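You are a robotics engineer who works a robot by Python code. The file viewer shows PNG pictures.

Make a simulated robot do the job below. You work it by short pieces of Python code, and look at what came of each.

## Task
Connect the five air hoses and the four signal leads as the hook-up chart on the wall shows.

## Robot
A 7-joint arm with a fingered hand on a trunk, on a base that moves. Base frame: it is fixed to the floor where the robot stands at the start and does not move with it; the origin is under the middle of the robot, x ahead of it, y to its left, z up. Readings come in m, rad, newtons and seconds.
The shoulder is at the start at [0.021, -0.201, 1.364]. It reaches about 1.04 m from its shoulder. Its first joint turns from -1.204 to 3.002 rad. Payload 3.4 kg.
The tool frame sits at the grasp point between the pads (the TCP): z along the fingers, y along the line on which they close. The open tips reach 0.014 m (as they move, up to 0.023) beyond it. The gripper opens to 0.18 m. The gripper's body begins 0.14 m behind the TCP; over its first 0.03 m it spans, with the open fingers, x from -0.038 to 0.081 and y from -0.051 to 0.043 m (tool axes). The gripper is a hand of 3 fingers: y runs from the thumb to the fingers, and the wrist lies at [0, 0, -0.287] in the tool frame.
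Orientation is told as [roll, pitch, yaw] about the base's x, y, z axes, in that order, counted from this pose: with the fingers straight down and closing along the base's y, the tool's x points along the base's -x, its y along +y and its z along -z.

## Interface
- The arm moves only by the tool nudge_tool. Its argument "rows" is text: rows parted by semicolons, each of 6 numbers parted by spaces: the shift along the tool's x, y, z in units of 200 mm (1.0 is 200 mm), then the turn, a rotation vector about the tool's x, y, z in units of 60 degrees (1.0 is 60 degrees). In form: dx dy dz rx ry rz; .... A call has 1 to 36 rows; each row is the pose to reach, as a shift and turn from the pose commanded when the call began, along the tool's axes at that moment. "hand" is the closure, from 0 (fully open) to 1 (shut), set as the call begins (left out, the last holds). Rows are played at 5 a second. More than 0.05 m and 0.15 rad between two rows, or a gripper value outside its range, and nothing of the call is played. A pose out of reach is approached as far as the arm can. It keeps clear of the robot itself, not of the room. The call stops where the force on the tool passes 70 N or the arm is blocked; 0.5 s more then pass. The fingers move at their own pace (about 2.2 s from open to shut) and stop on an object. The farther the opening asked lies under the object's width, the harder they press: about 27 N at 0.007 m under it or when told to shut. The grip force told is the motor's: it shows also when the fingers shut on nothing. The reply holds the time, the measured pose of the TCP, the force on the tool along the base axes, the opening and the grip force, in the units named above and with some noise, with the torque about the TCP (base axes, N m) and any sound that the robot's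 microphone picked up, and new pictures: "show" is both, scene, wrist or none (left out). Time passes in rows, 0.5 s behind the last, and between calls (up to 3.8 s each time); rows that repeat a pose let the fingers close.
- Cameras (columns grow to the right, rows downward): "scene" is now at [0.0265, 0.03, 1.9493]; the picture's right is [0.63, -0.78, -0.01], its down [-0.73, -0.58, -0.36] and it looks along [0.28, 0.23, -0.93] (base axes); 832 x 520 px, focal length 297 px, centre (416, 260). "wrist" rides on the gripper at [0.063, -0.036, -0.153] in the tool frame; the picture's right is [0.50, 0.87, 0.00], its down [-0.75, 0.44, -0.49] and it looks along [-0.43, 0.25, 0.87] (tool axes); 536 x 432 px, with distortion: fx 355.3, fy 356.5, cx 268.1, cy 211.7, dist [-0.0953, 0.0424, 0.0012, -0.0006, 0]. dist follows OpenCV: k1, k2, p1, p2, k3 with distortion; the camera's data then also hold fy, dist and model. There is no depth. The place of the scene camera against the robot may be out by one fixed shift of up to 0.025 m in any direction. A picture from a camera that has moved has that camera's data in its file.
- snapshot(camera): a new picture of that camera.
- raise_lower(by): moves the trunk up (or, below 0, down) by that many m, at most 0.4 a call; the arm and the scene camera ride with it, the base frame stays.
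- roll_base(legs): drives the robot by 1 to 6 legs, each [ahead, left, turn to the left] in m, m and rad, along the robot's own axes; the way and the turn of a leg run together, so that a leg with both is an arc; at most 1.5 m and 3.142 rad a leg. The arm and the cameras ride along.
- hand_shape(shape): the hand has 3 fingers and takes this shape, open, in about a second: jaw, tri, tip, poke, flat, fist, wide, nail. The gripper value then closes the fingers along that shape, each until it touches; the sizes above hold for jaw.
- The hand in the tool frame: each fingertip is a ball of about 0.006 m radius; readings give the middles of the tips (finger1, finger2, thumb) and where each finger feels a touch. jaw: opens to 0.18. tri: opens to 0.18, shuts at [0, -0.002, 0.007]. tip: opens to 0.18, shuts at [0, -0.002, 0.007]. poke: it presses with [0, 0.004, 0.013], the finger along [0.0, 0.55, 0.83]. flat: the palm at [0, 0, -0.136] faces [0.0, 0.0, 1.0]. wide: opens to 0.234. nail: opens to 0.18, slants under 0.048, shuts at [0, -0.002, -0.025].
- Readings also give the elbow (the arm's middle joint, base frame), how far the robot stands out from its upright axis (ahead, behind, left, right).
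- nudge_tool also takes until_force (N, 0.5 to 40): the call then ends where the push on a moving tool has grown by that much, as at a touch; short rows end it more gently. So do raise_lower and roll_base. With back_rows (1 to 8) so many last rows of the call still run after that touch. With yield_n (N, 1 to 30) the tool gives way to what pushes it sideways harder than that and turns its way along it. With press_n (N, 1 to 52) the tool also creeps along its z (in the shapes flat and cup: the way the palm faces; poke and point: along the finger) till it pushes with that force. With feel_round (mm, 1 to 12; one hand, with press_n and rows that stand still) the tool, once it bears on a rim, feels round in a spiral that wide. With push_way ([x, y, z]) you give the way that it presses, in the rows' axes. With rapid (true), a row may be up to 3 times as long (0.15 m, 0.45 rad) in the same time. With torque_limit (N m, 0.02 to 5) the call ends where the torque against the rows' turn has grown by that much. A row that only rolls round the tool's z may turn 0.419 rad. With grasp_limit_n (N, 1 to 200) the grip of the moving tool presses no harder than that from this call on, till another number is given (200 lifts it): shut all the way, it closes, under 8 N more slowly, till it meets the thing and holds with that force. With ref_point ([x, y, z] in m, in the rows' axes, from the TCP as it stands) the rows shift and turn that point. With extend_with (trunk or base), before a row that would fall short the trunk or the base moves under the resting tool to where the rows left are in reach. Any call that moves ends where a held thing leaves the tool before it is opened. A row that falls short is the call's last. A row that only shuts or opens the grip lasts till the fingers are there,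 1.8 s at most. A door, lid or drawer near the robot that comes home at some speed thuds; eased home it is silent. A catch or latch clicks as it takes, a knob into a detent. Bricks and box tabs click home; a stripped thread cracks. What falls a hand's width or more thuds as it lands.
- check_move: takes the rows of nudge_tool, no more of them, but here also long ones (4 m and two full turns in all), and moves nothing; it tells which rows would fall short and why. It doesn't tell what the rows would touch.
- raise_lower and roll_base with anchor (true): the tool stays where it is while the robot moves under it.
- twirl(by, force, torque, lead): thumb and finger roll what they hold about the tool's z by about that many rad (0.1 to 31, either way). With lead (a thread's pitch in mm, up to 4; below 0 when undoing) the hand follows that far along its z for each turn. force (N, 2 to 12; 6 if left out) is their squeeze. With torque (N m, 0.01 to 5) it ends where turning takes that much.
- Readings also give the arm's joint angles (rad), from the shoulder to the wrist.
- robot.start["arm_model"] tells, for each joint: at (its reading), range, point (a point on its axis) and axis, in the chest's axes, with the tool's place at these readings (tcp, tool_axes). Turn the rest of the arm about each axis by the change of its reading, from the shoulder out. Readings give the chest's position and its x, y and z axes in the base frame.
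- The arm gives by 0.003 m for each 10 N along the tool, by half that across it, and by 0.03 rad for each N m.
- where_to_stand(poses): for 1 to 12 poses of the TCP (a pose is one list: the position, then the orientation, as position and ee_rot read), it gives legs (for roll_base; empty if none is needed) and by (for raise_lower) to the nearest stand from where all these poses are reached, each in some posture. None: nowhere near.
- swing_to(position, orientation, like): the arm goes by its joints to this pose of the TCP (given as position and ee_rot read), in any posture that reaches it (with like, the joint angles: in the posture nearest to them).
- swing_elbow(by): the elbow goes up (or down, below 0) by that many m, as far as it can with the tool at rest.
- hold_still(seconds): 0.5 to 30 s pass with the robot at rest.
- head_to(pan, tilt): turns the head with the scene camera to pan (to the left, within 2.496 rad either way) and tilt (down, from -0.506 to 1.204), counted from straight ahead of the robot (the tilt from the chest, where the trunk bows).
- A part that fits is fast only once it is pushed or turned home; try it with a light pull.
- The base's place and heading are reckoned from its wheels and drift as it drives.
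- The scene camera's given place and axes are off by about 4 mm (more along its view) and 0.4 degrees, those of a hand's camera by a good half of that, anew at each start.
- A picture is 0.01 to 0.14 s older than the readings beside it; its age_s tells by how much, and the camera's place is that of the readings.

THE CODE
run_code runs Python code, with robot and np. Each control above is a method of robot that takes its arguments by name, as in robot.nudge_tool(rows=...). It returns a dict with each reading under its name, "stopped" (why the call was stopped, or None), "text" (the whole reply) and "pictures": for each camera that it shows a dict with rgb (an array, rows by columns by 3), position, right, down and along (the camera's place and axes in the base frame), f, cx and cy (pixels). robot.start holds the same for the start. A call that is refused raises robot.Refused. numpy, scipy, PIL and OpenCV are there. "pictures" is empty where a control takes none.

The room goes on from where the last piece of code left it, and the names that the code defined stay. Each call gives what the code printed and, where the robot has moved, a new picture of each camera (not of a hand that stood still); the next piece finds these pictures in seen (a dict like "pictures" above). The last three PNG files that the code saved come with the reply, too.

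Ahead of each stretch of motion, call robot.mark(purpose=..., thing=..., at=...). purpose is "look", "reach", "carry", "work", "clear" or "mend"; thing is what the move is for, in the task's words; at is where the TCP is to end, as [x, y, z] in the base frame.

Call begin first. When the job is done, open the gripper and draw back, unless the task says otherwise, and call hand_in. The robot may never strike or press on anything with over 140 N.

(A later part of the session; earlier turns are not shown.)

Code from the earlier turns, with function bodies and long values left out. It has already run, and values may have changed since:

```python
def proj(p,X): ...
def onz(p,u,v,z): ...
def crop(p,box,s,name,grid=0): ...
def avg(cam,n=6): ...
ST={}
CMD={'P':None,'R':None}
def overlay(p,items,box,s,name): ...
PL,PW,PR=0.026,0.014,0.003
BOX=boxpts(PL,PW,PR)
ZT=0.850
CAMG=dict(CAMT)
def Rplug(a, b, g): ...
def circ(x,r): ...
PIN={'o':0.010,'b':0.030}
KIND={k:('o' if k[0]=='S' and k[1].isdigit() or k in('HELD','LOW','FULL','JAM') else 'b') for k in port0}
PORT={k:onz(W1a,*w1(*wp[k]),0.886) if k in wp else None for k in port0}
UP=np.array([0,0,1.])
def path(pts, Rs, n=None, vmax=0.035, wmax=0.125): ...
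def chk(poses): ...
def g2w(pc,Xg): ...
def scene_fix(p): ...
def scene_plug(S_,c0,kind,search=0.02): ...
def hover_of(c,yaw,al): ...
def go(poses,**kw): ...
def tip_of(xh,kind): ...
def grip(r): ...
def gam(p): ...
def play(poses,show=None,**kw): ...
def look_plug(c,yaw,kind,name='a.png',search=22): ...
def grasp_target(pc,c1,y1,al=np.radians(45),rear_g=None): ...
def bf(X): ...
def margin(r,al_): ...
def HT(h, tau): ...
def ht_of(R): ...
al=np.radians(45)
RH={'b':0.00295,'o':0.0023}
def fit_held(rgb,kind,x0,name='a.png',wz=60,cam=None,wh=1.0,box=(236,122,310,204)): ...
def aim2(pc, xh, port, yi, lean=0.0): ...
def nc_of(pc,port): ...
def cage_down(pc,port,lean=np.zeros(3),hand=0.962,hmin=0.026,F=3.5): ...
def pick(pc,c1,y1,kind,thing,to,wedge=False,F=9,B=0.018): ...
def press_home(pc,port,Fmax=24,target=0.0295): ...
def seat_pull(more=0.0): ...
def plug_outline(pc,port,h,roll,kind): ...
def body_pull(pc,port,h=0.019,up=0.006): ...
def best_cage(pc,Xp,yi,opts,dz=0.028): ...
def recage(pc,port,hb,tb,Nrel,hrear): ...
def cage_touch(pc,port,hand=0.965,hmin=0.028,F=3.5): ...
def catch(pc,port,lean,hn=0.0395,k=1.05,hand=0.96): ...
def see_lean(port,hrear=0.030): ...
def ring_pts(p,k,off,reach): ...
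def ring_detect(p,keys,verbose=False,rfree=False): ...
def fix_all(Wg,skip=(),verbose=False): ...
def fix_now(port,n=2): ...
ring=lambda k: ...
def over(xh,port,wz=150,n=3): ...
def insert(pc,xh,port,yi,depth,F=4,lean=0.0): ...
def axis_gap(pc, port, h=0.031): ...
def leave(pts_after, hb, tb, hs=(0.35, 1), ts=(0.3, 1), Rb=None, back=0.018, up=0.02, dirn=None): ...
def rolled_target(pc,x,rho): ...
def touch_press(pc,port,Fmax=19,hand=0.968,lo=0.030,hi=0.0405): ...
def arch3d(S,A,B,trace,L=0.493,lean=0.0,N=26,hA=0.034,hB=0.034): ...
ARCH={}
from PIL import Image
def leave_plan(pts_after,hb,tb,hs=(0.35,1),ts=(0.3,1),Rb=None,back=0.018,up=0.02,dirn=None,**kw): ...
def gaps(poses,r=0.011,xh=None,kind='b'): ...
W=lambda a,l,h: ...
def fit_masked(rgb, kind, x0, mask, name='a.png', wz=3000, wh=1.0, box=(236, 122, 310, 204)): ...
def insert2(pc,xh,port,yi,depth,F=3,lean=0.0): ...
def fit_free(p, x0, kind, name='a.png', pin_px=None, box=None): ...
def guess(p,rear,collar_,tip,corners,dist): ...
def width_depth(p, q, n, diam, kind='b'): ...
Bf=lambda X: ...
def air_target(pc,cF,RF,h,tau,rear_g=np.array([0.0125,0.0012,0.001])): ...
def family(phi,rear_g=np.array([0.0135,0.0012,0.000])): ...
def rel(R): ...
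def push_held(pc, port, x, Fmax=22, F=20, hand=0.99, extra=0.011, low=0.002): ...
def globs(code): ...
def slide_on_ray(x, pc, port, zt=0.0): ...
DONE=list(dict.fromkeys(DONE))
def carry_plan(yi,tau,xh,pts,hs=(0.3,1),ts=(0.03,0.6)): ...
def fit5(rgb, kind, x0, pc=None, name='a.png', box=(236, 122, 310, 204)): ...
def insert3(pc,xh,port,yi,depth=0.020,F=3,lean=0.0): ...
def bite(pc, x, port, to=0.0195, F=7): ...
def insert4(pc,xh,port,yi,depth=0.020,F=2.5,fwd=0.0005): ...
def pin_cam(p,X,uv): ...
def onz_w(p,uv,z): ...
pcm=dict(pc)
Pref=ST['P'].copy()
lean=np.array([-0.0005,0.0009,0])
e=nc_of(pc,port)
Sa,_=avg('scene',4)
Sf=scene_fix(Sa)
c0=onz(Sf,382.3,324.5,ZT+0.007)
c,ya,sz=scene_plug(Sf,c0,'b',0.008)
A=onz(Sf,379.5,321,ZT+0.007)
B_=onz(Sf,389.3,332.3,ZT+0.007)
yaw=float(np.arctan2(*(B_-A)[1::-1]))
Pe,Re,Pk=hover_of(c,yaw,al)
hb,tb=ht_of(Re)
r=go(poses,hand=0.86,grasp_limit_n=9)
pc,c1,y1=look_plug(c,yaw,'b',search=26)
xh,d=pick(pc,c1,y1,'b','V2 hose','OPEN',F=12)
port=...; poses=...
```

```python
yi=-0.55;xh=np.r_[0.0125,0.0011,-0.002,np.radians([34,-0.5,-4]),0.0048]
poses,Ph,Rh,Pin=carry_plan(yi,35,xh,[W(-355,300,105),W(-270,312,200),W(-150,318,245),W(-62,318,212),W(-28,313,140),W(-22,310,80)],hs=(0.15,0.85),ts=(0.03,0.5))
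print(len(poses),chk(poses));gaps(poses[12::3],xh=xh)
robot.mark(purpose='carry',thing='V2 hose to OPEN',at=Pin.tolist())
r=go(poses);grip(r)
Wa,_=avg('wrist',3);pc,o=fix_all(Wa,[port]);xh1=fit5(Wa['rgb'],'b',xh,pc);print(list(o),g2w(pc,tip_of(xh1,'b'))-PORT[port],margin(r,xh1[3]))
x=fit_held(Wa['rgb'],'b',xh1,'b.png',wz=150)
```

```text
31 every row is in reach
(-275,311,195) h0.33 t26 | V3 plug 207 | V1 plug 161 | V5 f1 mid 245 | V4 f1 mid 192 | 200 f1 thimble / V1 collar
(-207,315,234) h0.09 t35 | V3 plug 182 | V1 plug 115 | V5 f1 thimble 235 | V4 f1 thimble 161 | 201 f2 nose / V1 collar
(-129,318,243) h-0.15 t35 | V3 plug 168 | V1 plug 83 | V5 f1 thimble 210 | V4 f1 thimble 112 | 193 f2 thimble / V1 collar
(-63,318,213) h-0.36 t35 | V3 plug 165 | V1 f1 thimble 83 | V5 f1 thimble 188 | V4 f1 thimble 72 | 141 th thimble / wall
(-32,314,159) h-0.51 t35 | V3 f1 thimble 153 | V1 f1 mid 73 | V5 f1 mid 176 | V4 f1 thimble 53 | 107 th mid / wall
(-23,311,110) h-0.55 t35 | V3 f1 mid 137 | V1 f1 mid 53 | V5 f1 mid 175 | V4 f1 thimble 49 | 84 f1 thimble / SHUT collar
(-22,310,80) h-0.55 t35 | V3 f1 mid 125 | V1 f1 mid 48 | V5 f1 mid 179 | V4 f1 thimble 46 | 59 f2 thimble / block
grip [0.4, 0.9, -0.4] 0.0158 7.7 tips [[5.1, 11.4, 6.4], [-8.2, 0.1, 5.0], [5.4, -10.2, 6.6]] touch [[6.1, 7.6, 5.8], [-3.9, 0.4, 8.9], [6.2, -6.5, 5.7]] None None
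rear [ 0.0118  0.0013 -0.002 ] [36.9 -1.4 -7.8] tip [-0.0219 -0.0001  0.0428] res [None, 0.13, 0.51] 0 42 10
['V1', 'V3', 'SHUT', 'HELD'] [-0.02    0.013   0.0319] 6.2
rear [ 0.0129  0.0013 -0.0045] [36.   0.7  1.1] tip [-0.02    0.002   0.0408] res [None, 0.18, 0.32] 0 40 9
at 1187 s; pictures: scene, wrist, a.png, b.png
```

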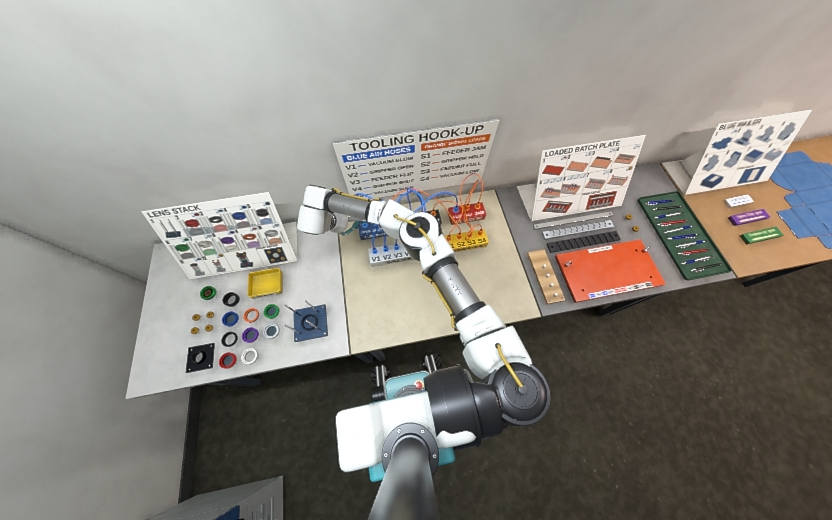

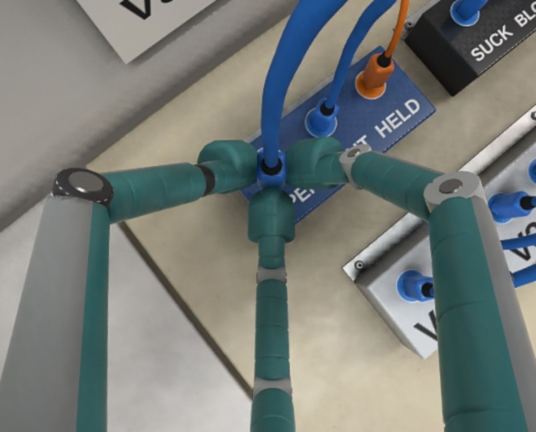

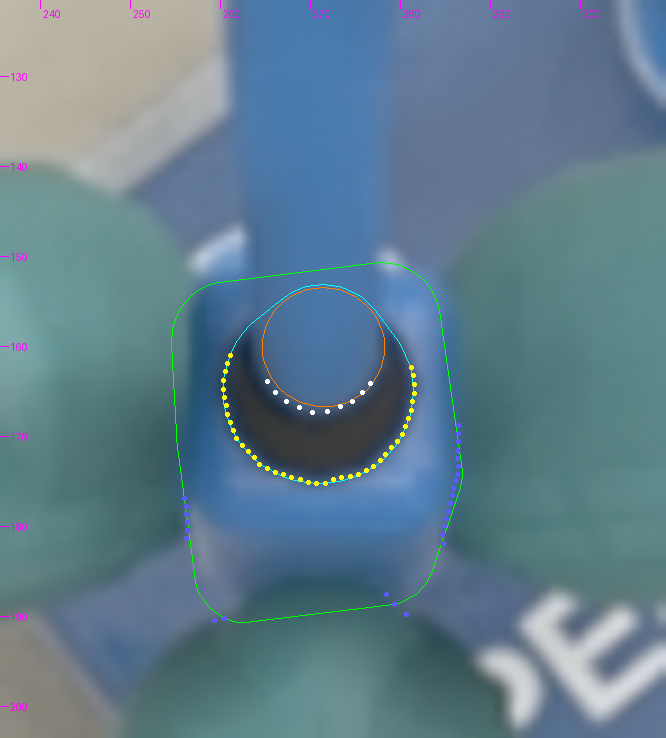

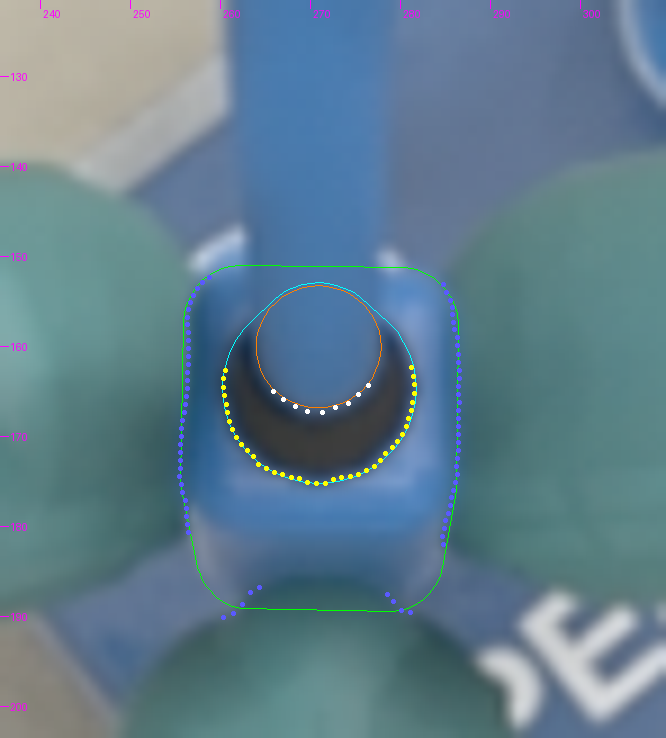

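```python
import inspect
xh1=np.array([0.0118,0.0013,-0.002,np.radians(34.5),np.radians(0.5),0.0,0.00482])
Wa,_=avg('wrist',4);pc,o=fix_all(Wa,[port]);print(list(o))
p=dict(CAMG);p['rgb']=Wa['rgb'];B=BOX+[PL/2,0,0]
T=lambda x,Q:proj(p,x[:3]+Q@Rplug(*x[3:6]).T)
overlay(gam(p),[('hull',T(xh1,B),(0,255,0)),('hull',T(xh1,np.r_[circ(0,0.00482),circ(-0.008,0.0031)]),(0,255,255)),('pts',proj(pc,PORT[port]),(255,0,0))],(216,112,330,224),7,'a.png')
Image.fromarray(Wa['rgb']).resize((1072,864),Image.BICUBIC).save('b.png')
Pm,Rm=aim2(pc,xh1,port,yi)
print(g2w(pc,tip_of(xh1,'b'))-PORT[port],Pm-CMD['P'],np.degrees(ht_of(Rm)[1]),ht_of(Rm)[0])
ps=path([CMD['P'].copy(),Pm+0.016*UP,Pm+0.004*UP],[CMD['R'],Rm],n=4)+[(Pm-0.02*UP,Rm)]
print(chk(ps));gaps(ps)
```

```text
['V1', 'V3', 'SHUT', 'HELD']
[-0.0189  0.0102  0.0319] [ 0.0186 -0.0111 -0.0318] 34.79628634461836 -0.5464550373138052
every row is in reach
(-16,305,74) h-0.55 t34 | V3 f1 mid 121 | V1 f1 mid 49 | V5 f1 mid 173 | V4 f1 thimble 39 | 51 f1 thimble / SHUT collar
(-9,300,65) h-0.55 t34 | V3 f1 mid 117 | V1 f1 prox 51 | V5 f1 mid 166 | V4 f1 thimble 31 | 40 f1 thimble / SHUT collar
(-5,297,56) h-0.55 t34 | V3 f1 mid 114 | V1 f1 prox 52 | V5 f1 mid 163 | V4 f1 thimble 27 | 32 f1 thimble / SHUT collar
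(-4,296,52) h-0.55 t34 | V3 f1 mid 113 | V1 f1 prox 52 | V5 f1 mid 162 | V4 f1 thimble 26 | 29 f1 thimble / SHUT collar
(-4,296,28) h-0.55 t34 | V3 f1 mid 109 | V1 f1 prox 53 | V5 f1 mid 163 | V4 f1 thimble 26 | 7 f2 thimble / block
at 1187 s; pictures: scene, wrist, a.png, b.png
```

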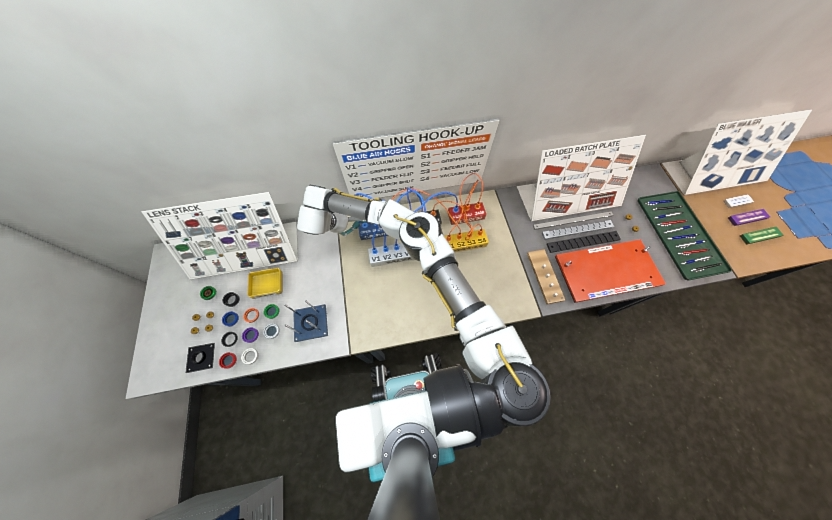

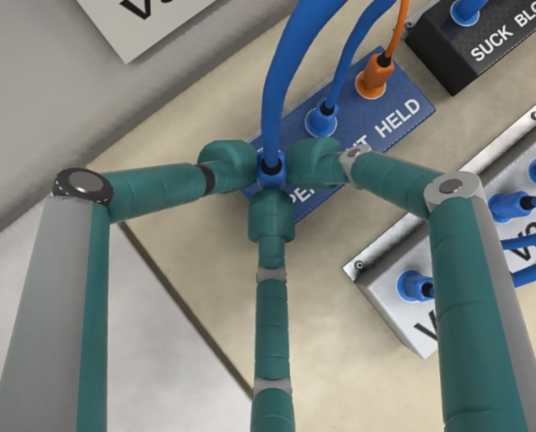

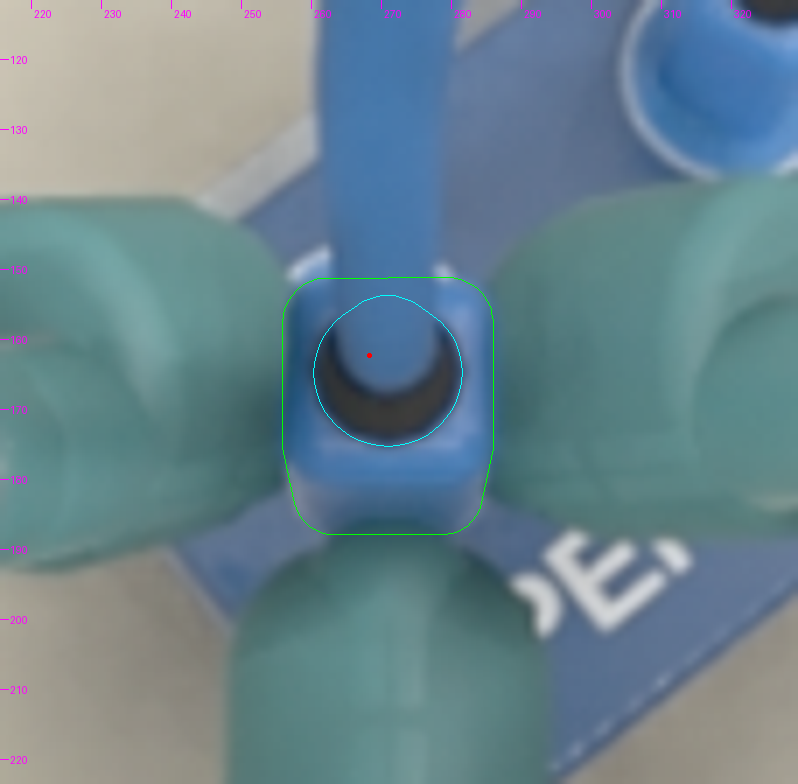

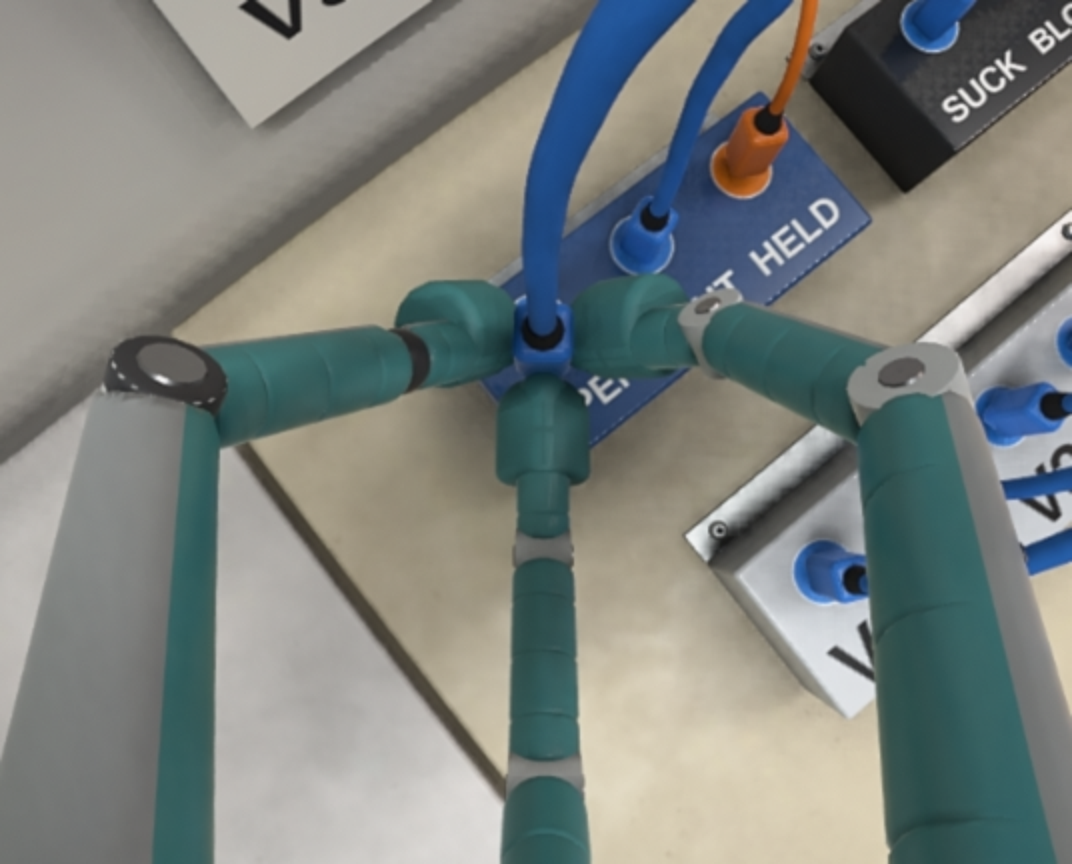

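```python
robot.mark(purpose='carry',thing='second plug of the V2 hose into GRIPPER OPEN',at=(Pm-0.015*UP).tolist())
P0=CMD['P'].copy()
r=go(path([P0,Pm+0.016*UP,Pm+0.004*UP],[CMD['R'],Rm],n=max(4,int(np.linalg.norm(Pm-P0)/0.009))));grip(r)
Wa,_=avg('wrist',5);pc,o=fix_all(Wa,[port]);x=fit5(Wa['rgb'],KIND[port],xh1,pc,'a.png')
print(list(o),'err fit',g2w(pc,tip_of(x,'b'))-PORT[port],'err xh1',g2w(pc,tip_of(xh1,'b'))-PORT[port])
p=dict(CAMG);p['rgb']=Wa['rgb']
ringp=proj(pc,PORT[port]+np.c_[circ(0,0.0118)[:,1:],np.zeros(48)])
overlay(gam(p),[('hull',T(xh1,B),(0,255,0)),('hull',T(xh1,np.r_[circ(0,0.00482),circ(-0.008,0.0031)]),(0,255,255)),('hull',ringp,(255,0,0)),('pts',proj(pc,PORT[port]),(255,0,0))],(226,122,320,214),8,'b.png')
```

```text
grip [0.6, -0.1, -0.9] 0.0161 8.5 tips [[5.1, 11.4, 6.4], [-8.8, -0.4, 5.8], [6.0, -9.1, 6.5]] touch [[4.9, 7.7, 5.8], [-3.5, 0.5, 9.1], [5.8, -5.1, 6.0]] None None
rear [ 0.011   0.0019 -0.002 ] [31.4  2.   0.5] tip [-0.0182  0.0039  0.0458] res [0.03, 0.16, 0.22] 2 38 9
['V1', 'SHUT', 'HELD'] err fit [ 0.001  -0.0042  0.0036] err xh1 [ 0.0001 -0.0012  0.004 ]
at 1191 s; pictures: scene, wrist, a.png, b.png
```

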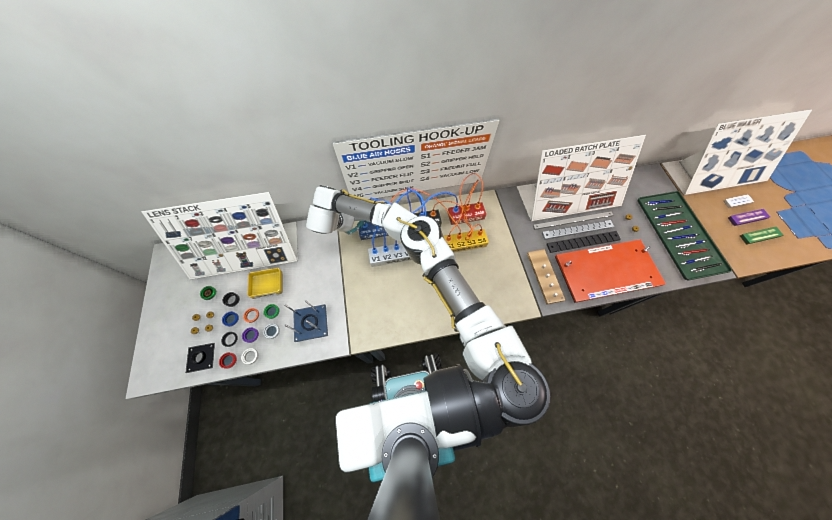

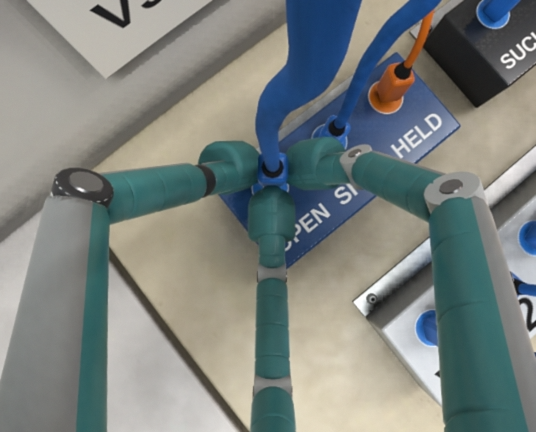

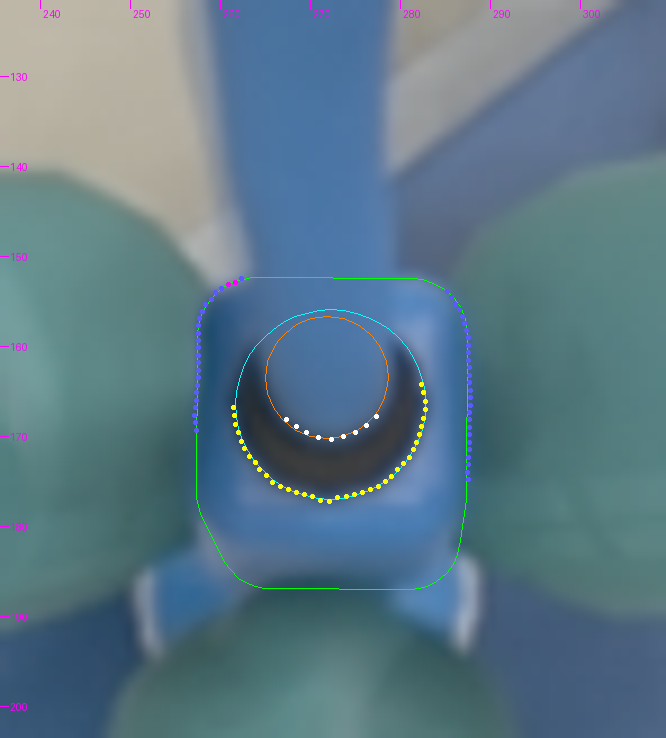

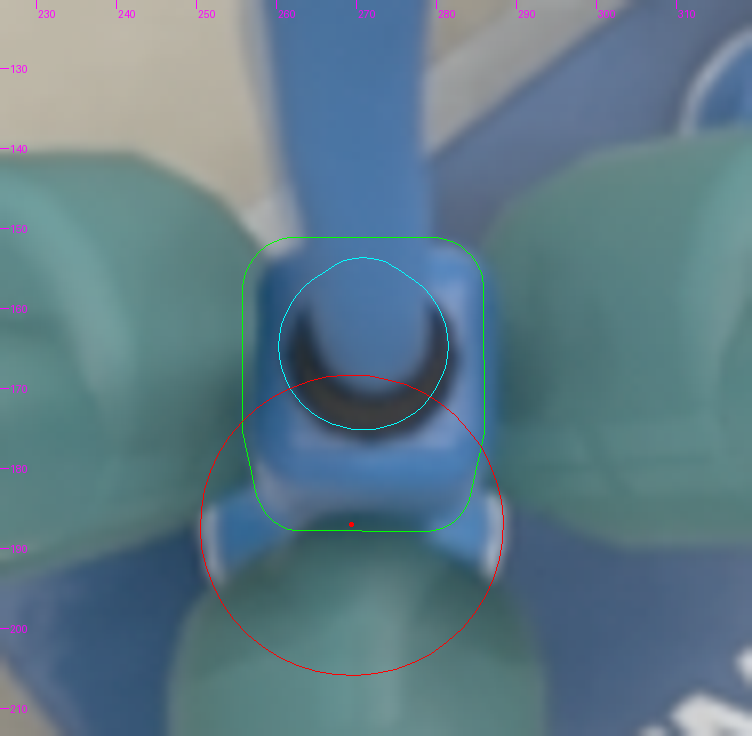

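```python
Wa,_=avg('wrist',10);pc,o=fix_all(Wa,[port]);x=fit5(Wa['rgb'],KIND[port],x,pc,None)
print(list(o),'err fit',g2w(pc,tip_of(x,'b'))-PORT[port])
a=Wa['rgb'].astype(float)
box=(246,142,298,200)
sub=a[box[1]:box[3],box[0]:box[2]]
e1=np.clip((a-np.array([10,30,50]))/np.array([90,110,150]),0,1)**0.8*255
p=dict(CAMG);p['rgb']=e1
crop(p,box,14,'a.png',5)
overlay(p,[('hull',T(x,B),(0,255,0)),('hull',T(x,B[B[:,0]>PL/2]),(255,255,0)),('hull',T(x,B[B[:,0]<PL/2]),(255,0,255))],box,14,'b.png')
ch=(a[...,2]-a[...,1])/(a[...,2]+a[...,1]+10)
p2=dict(CAMG);p2['rgb']=np.repeat((np.clip((ch+0.05)/0.45,0,1)*255)[...,None],3,2)
overlay(p2,[('hull',T(x,B),(0,255,0))],box,14,'c.png')
```

```text
rear [ 0.0099  0.0017 -0.002 ] [  4.5 -10.4  36.8] tip [ 0.0056 -0.0084  0.0529] res [0.24, 0.36, None] 7 14 0
['V1', 'HELD'] err fit [ 0.0277 -0.0062  0.0115]
at 1196 s; pictures: a.png, b.png, c.png
```

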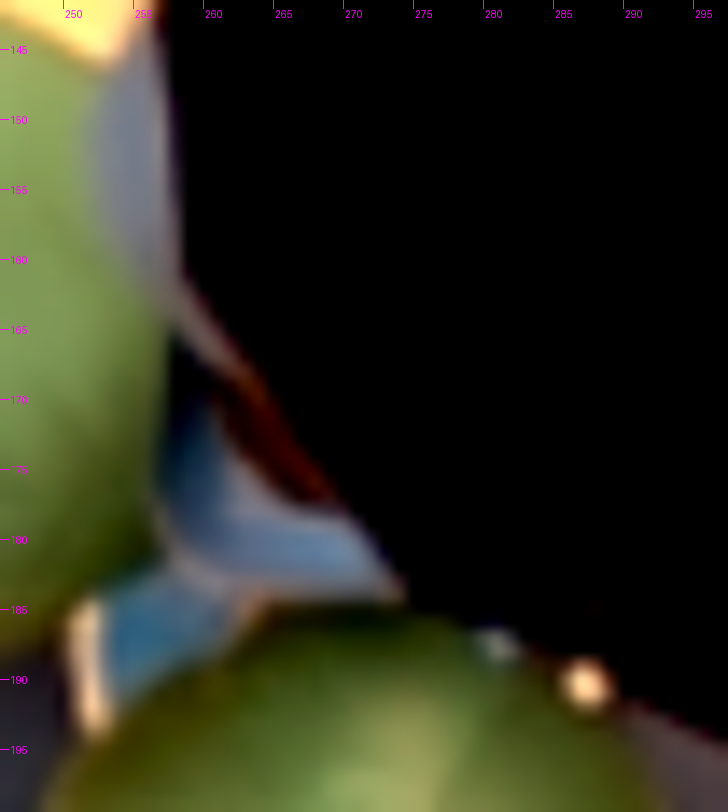

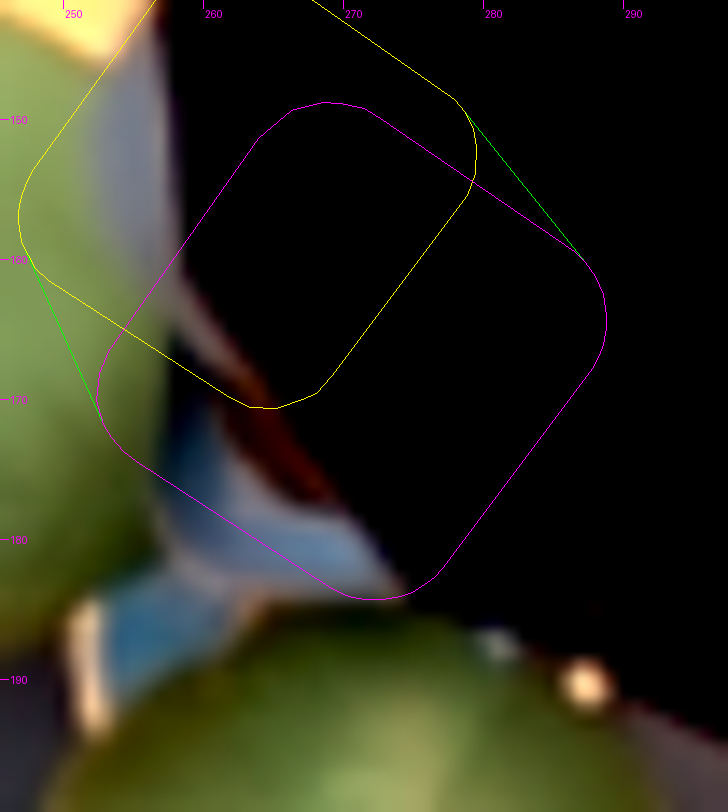

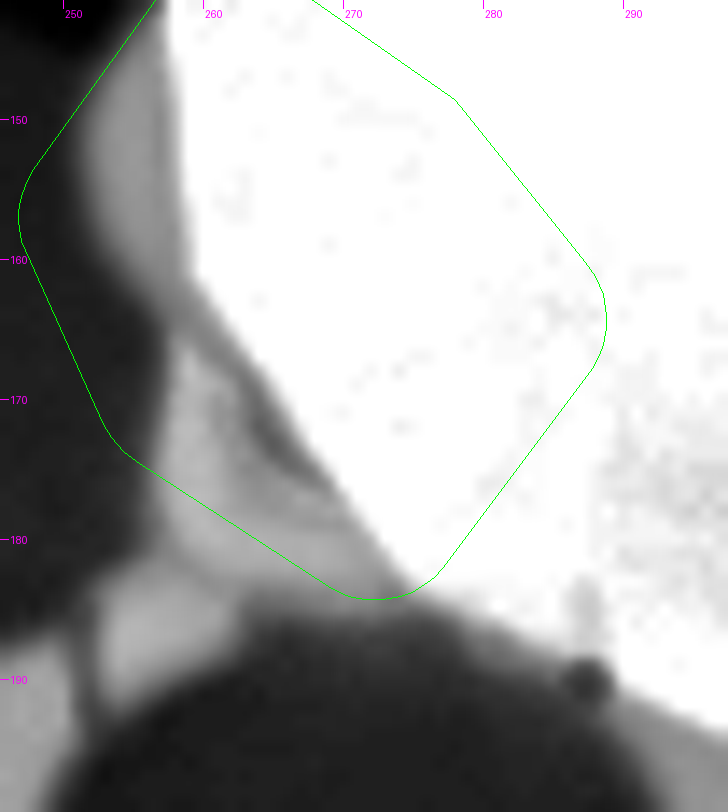

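```python
Wb,rr=avg('wrist',2)
Image.fromarray(Wb['rgb']).resize((1072,864),Image.BICUBIC).save('a.png')
Sb,_=avg('scene',3)
crop(Sb,(300,165,460,275),6,'b.png',10)
print(rr['text'])
```

```text
taken
at 1196 s; pictures: a.png, b.png
```

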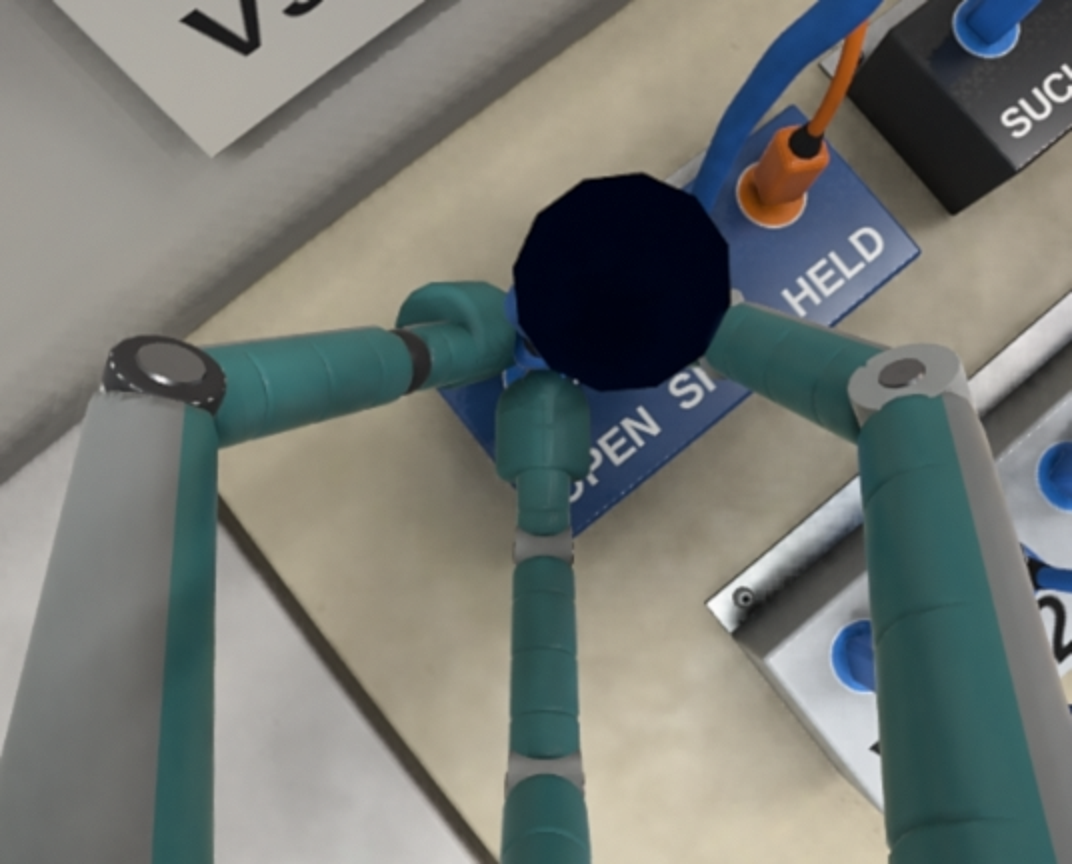

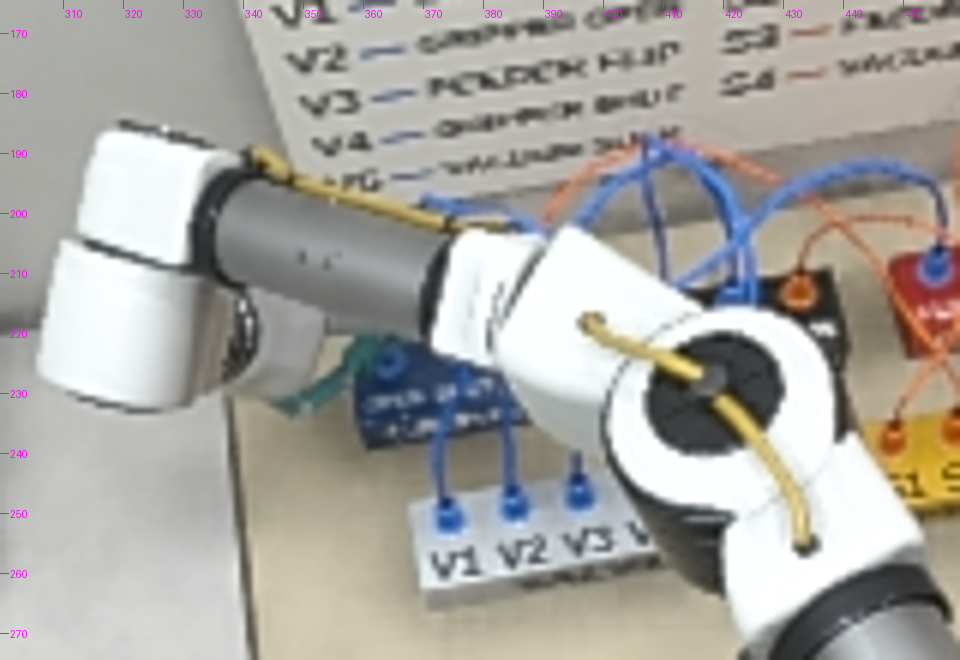

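```python
print(seen.keys() if seen else seen)
x=np.array([0.011,0.0019,-0.002,np.radians(31.4),np.radians(2.0),np.radians(0.5),0.00482])
box=(246,150,298,200)
def enh(rgb): return np.clip((rgb.astype(float)-np.array([0,10,30]))/np.array([100,130,170]),0,1)**0.8*255
items=[('hull',T(x,B),(0,255,0)),('hull',T(x,B[B[:,0]<PL/2]),(255,0,255)),('hull',T(x,circ(0,0.00482)),(0,255,255))]
Wb,_=avg('wrist',8)
p=dict(CAMG);p['rgb']=enh(Wb['rgb']);overlay(p,items,box,14,'b.png')
if seen and 'wrist' in seen:
    p=dict(CAMG);p['rgb']=enh(seen['wrist']['rgb']);overlay(p,items,box,14,'a.png')
```

```text
dict_keys(['scene', 'wrist'])
at 1196 s; pictures: b.png, a.png
```

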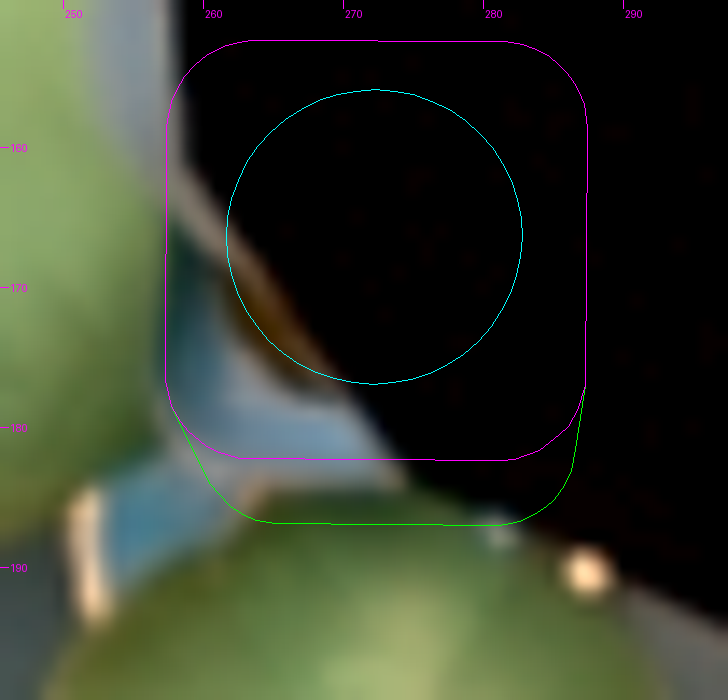

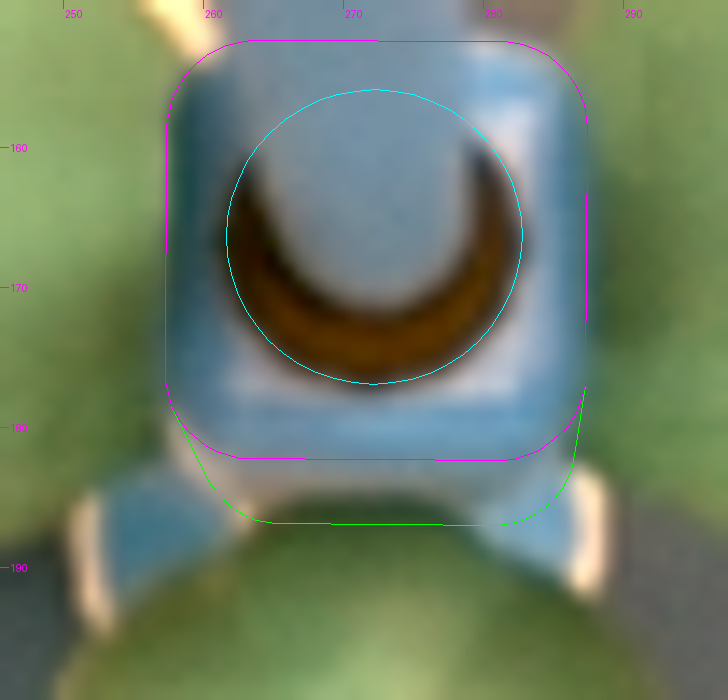

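```python
x=np.array([0.0106,0.0014,-0.002,np.radians(30.0),np.radians(2.0),np.radians(0.5),0.00482])
pc,o=fix_all(Wb,[port]);print(list(o),g2w(pc,tip_of(x,'b'))-PORT[port])
Pm,Rm=aim2(pc,x,port,yi);print(Pm-CMD['P'],ht_of(Rm))
r=go(path([CMD['P'].copy(),Pm+0.004*UP],[CMD['R'],Rm],n=3)+[(Pm+0.004*UP,Rm)]);grip(r)
Wa,_=avg('wrist',5);pc,o=fix_all(Wa,[port])
print(list(o),'err',g2w(pc,tip_of(x,'b'))-PORT[port])
items=[('hull',T(x,B),(0,255,0)),('hull',T(x,B[B[:,0]<PL/2]),(255,0,255)),('hull',T(x,circ(0,0.00482)),(0,255,255))]
p=dict(CAMG);p['rgb']=enh(Wa['rgb']);overlay(p,items,(240,140,304,204),12,'a.png')
```

```text
['V1', 'HELD'] [ 0.0024 -0.0044  0.0037]
[ 0.0002  0.0012 -0.0028] (-0.5443074678953153, 0.5285025193668236)
grip [-0.3, 1.0, 1.5] 0.0159 8.7 tips [[5.1, 11.4, 6.4], [-7.5, 0.2, 4.5], [6.0, -9.1, 6.5]] touch [[4.5, 7.4, 5.8], [-0.9, 0.3, 7.8], [6.1, -5.3, 6.5]] None None
['V1', 'OPEN', 'HELD'] err [0.0003 0.0013 0.0037]
at 1198 s; pictures: scene, wrist, a.png
```

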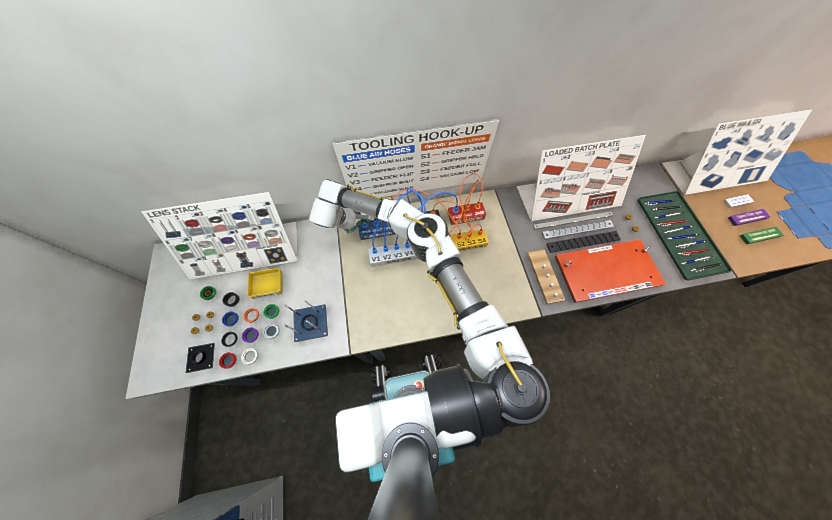

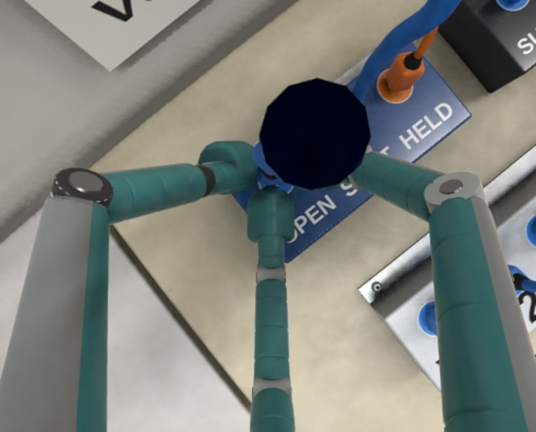

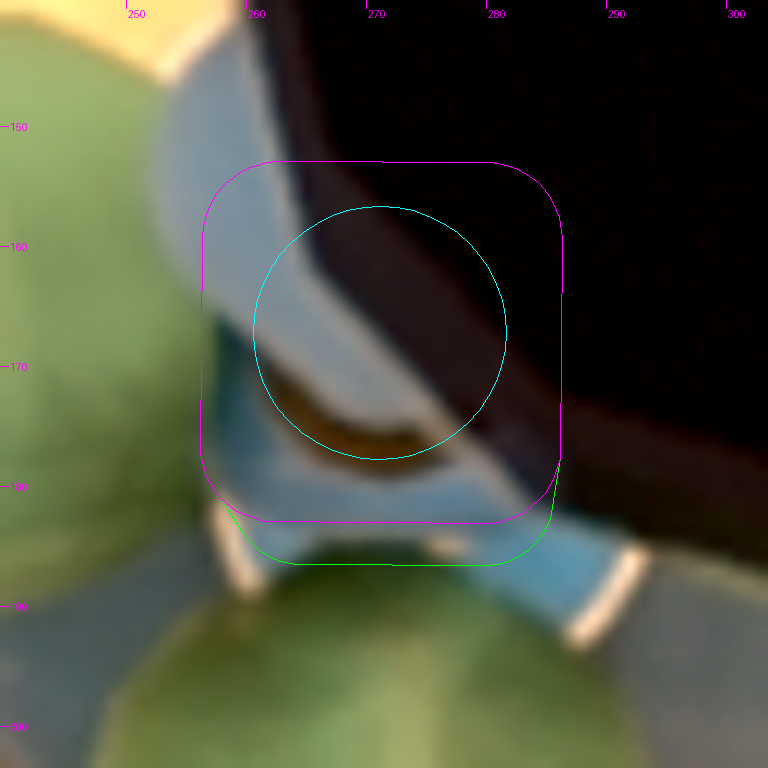

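```python
Wa,_=avg('wrist',8);pc,o=fix_all(Wa,[port])
print(list(o),'err',g2w(pc,tip_of(x,'b'))-PORT[port])
p=dict(CAMG);p['rgb']=enh(Wa['rgb'])
ringp=proj(pc,PORT[port]+np.c_[circ(0,0.0118)[:,1:],np.zeros(48)])
overlay(p,items+[('hull',ringp,(255,0,0))],(240,140,304,204),12,'a.png')
Sb,_=avg('scene',6)
cam=pc['position'];print('cam',bf(cam)*1000-[0,0,891.7],'V2',bf(PORT['V2'])*1000, 'dist',np.linalg.norm(cam-PORT['V2']-0.035*UP),np.linalg.norm(cam-g2w(pc,x[:3])))
overlay(Sb,[('pts',proj(Sb,cam),(0,255,0)),('pts',proj(Sb,PORT['V2']),(0,255,0)),('pts',proj(Sb,PORT['OPEN']),(0,255,0))],(320,170,440,270),8,'b.png')
Image.fromarray(Wa['rgb']).resize((1072,864),Image.BICUBIC).save('c.png')
print({k:round(float(np.linalg.norm(np.diff(np.array(C),axis=0),axis=1).sum()),3) for k,C in ARCH.items()})
```

```text
['V1', 'OPEN', 'HELD'] err [0.0003 0.0013 0.0037]
cam [-18.8232 301.9748 221.4729] V2 [-129.8465  222.3     891.7161] dist 0.2311717738780611 0.1632584925856808
{'V3': 0.493, 'V1': 0.495, 'V5': 0.493, 'V4': 0.493}
at 1198 s; pictures: a.png, b.png, c.png
```

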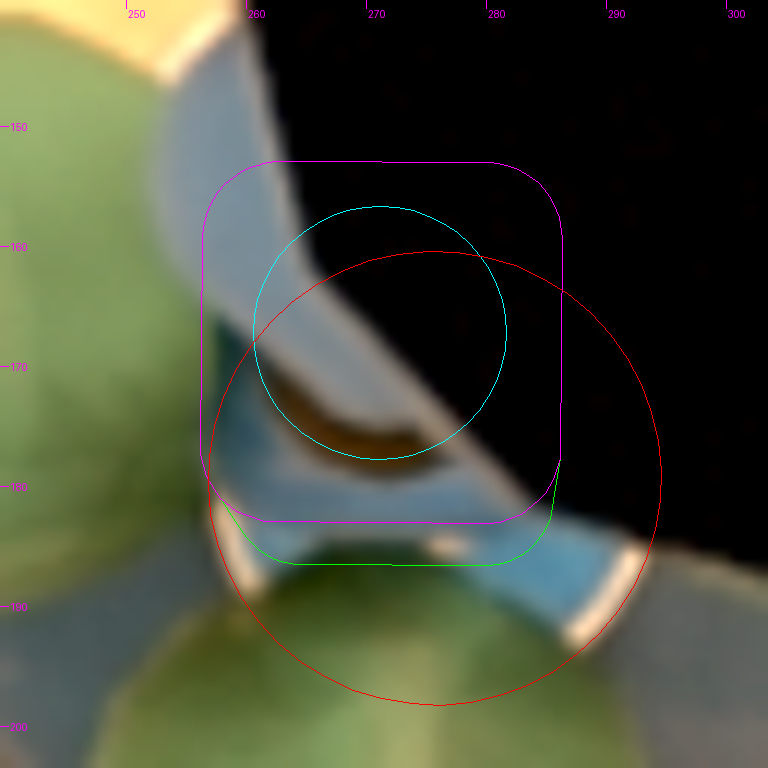

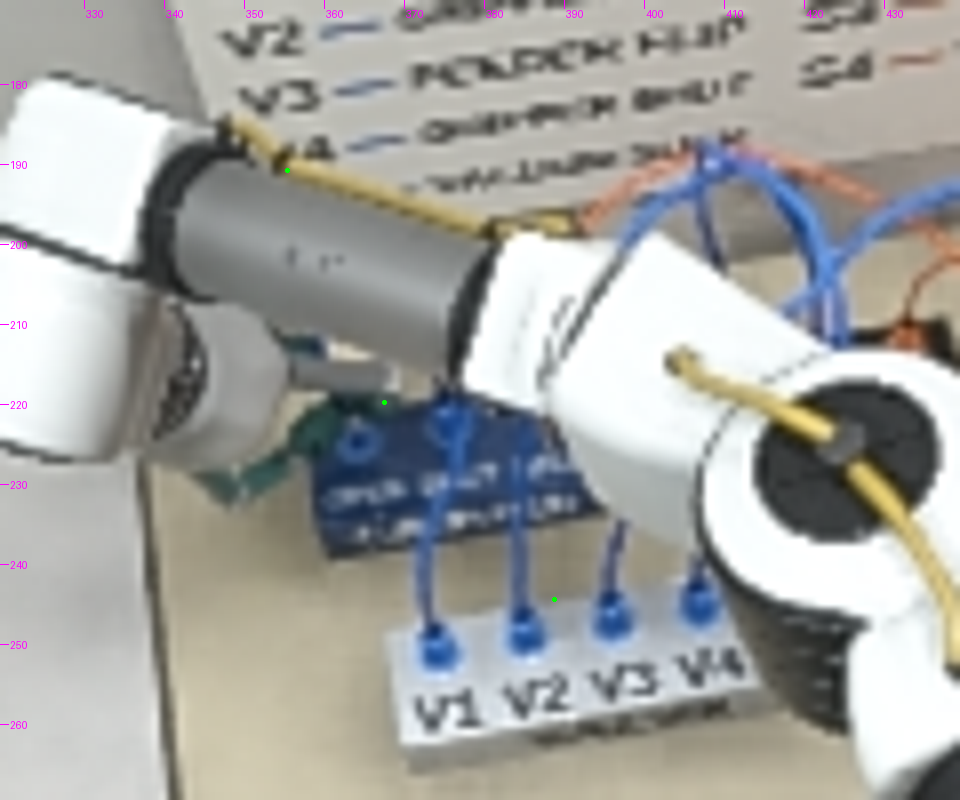

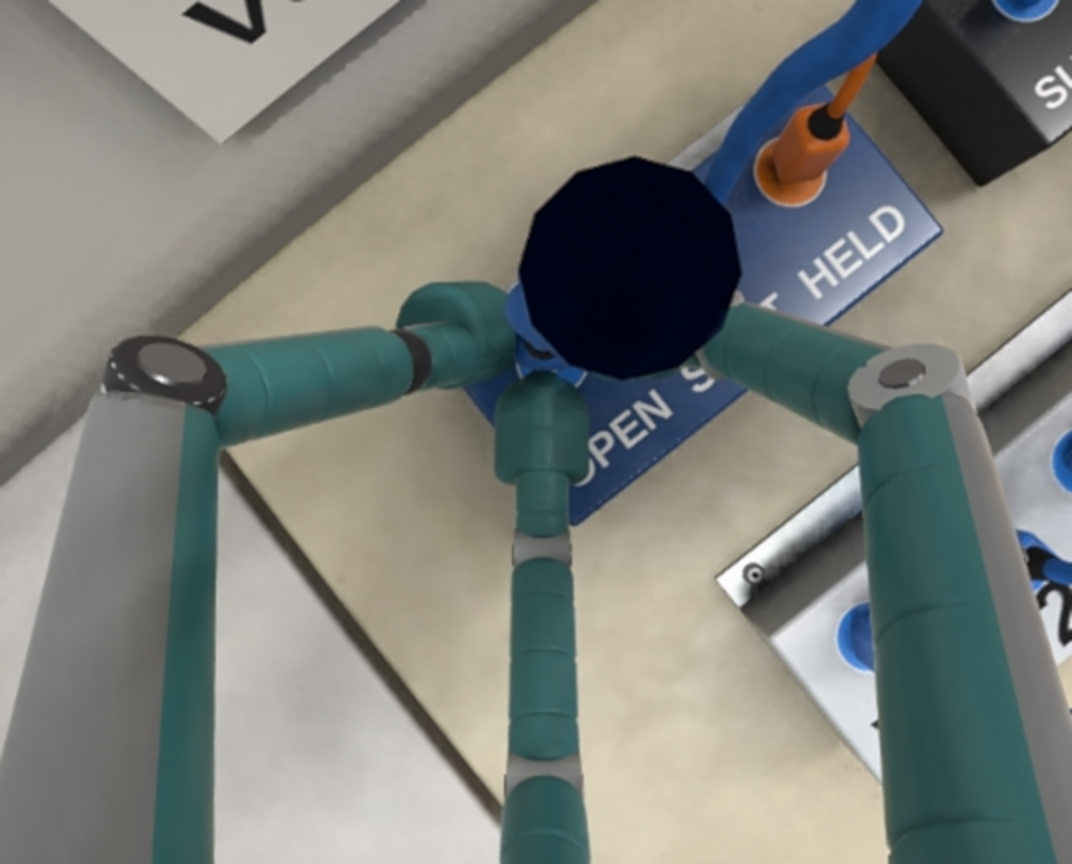

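```python
Wa,_=avg('wrist',16);pc,o=fix_all(Wa,[port])
a=Wa['rgb'].astype(float)[...,2]
np.set_printoptions(linewidth=250)
print('    ',np.arange(256,288))
for v in range(166,190): print(v,a[v,256:288].astype(int))
crop(enh(Wa['rgb']),(250,160,296,196),20,'a.png',2)
print(RH,PL,PIN,CAMG['position'],BOX.max(0))
print({k:(np.array(C)[0]-PORT[k]).round(3).tolist() for k,C in ARCH.items()})
```

```text
[256 257 258 259 260 261 262 263 264 265 266 267 268 269 270 271 272 273 274 275 276 277 278 279 280 281 282 283 284 285 286 287]
166 [ 70  72  78 100 111 112 112 113 113 112 111 108  98  74  43  25  21  22  22  22  22  22  22  22  21  20  20  19  19  19  19  19]
167 [ 66  62  55  72  94 107 110 112 112 111 110 110 109  98  72  42  24  22  22  21  22  22  23  22  22  21  20  20  19  19  19  19]
168 [ 63  60  48  52  70  88 102 109 111 111 110 109 110 107  95  68  38  24  22  22  22  22  22  22  22  21  21  20  20  19  18  19]
169 [ 60  58  48  50  56  63  81  99 107 110 110 109 109 108 104  90  64  37  24  21  21  22  22  23  23  22  21  20  20  19  19  18]
170 [ 58  57  49  53  58  55  55  74  94 105 109 110 109 107 106 101  88  63  37  24  22  22  23  22  23  22  21  21  20  20  19  18]
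171 [ 57  57  52  56  62  60  45  47  67  89 104 109 109 107 105 104 101  87  63  35  23  22  23  23  22  21  21  21  20  20  20  19]
172 [ 56  57  54  61  68  66  47  35  41  62  89 103 107 108 105 104 104 100  89  61  32  23  22  23  22  22  21  20  21  20  20  20]
173 [ 54  56  56  65  72  71  55  37  33  40  63  88 100 104 103 102 102 101 100  86  57  31  23  22  23  22  21  21  21  21  20  20]
174 [52 56 58 67 75 76 67 48 35 33 39 59 79 92 95 94 92 92 95 94 80 54 31 23 23 22 21 21 21 20 20 20]
175 [51 58 61 68 74 78 79 68 47 36 32 33 41 53 63 69 68 64 67 84 88 75 50 28 23 23 22 21 21 21 20 20]
176 [54 61 65 71 75 79 83 82 65 46 34 31 28 29 32 34 34 32 37 59 79 85 71 45 27 23 23 22 21 21 20 20]
177 [56 64 69 74 77 81 85 89 83 66 47 36 33 31 29 27 26 27 30 39 60 80 85 70 45 27 23 23 22 21 21 20]
178 [54 69 71 76 80 85 90 95 96 88 72 57 48 40 34 31 31 32 34 42 57 76 91 90 73 47 26 23 23 22 21 21]
179 [ 49  66  72  77  82  88  93  98  99  98  94  88  81  68  58  51  49  53  61  73  90 101 105 101  93  74  44  25  23  23  22  22]
180 [ 44  60  76  78  84  89  92  96  97  97  98  98  98  97  94  88  86  91  99 104 109 111 110 105 101  91  69  41  26  23  23  22]
181 [ 40  55  85  84  85  90  93  96  96  96  98  99 101 104 106 105 105 106 108 110 111 111 109 105 103  99  89  67  43  29  25  23]
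182 [ 40  60 101  98  90  93  95  96  96  97  97  98 100 103 105 106 106 107 107 107 107 107 106 103 100 100  98  88  71  59  46  37]
183 [ 45  64 106 114 102 101 102  99  97  95  93  92  93  94  96  96  97  98  99  98  97  96  96  96  96  98 100 101 100  96  85  75]
184 [ 52  62  97 122 109 107 112 112 106  99  86  79  78  79  80  80  82  84  85  87  95  97  98  98 100 103 109 113 117 118 115 112]
185 [ 59  58  86 124 117 109 113 114 106  91  69  53  50  50  50  51  52  54  57  72  97 109 111 110 112 115 120 121 123 126 127 127]
186 [ 61  58  77 116 123 109 105 100  84  61  44  36  34  36  37  38  39  40  41  48  65  85 100 110 118 122 124 125 126 128 130 132]
187 [ 63  59  66 100 123 106  86  67  51  37  32  30  31  33  36  38  38  39  41  43  48  60  79 100 114 120 123 125 126 127 130 131]
188 [ 64  60  59  81 108  93  62  42  33  31  30  31  32  33  36  38  39  40  43  46  50  56  67  84 102 111 117 122 125 127 127 129]
189 [ 63  59  53  57  70  60  41  32  31  32  34  35  36  36  37  40  42  43  45  48  53  57  63  71  83  88  98 109 119 124 125 123]
{'b': 0.00295, 'o': 0.0023} 0.026 {'o': 0.01, 'b': 0.03} [ 0.0726  0.     -0.153 ] [0.013 0.007 0.007]
{'V3': [0.0, 0.0, 0.034], 'V1': [0.155, -0.201, 0.034], 'V5': [0.0, 0.0, 0.034], 'V4': [0.0, 0.0, 0.034]}
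at 1198 s; pictures: a.png
```

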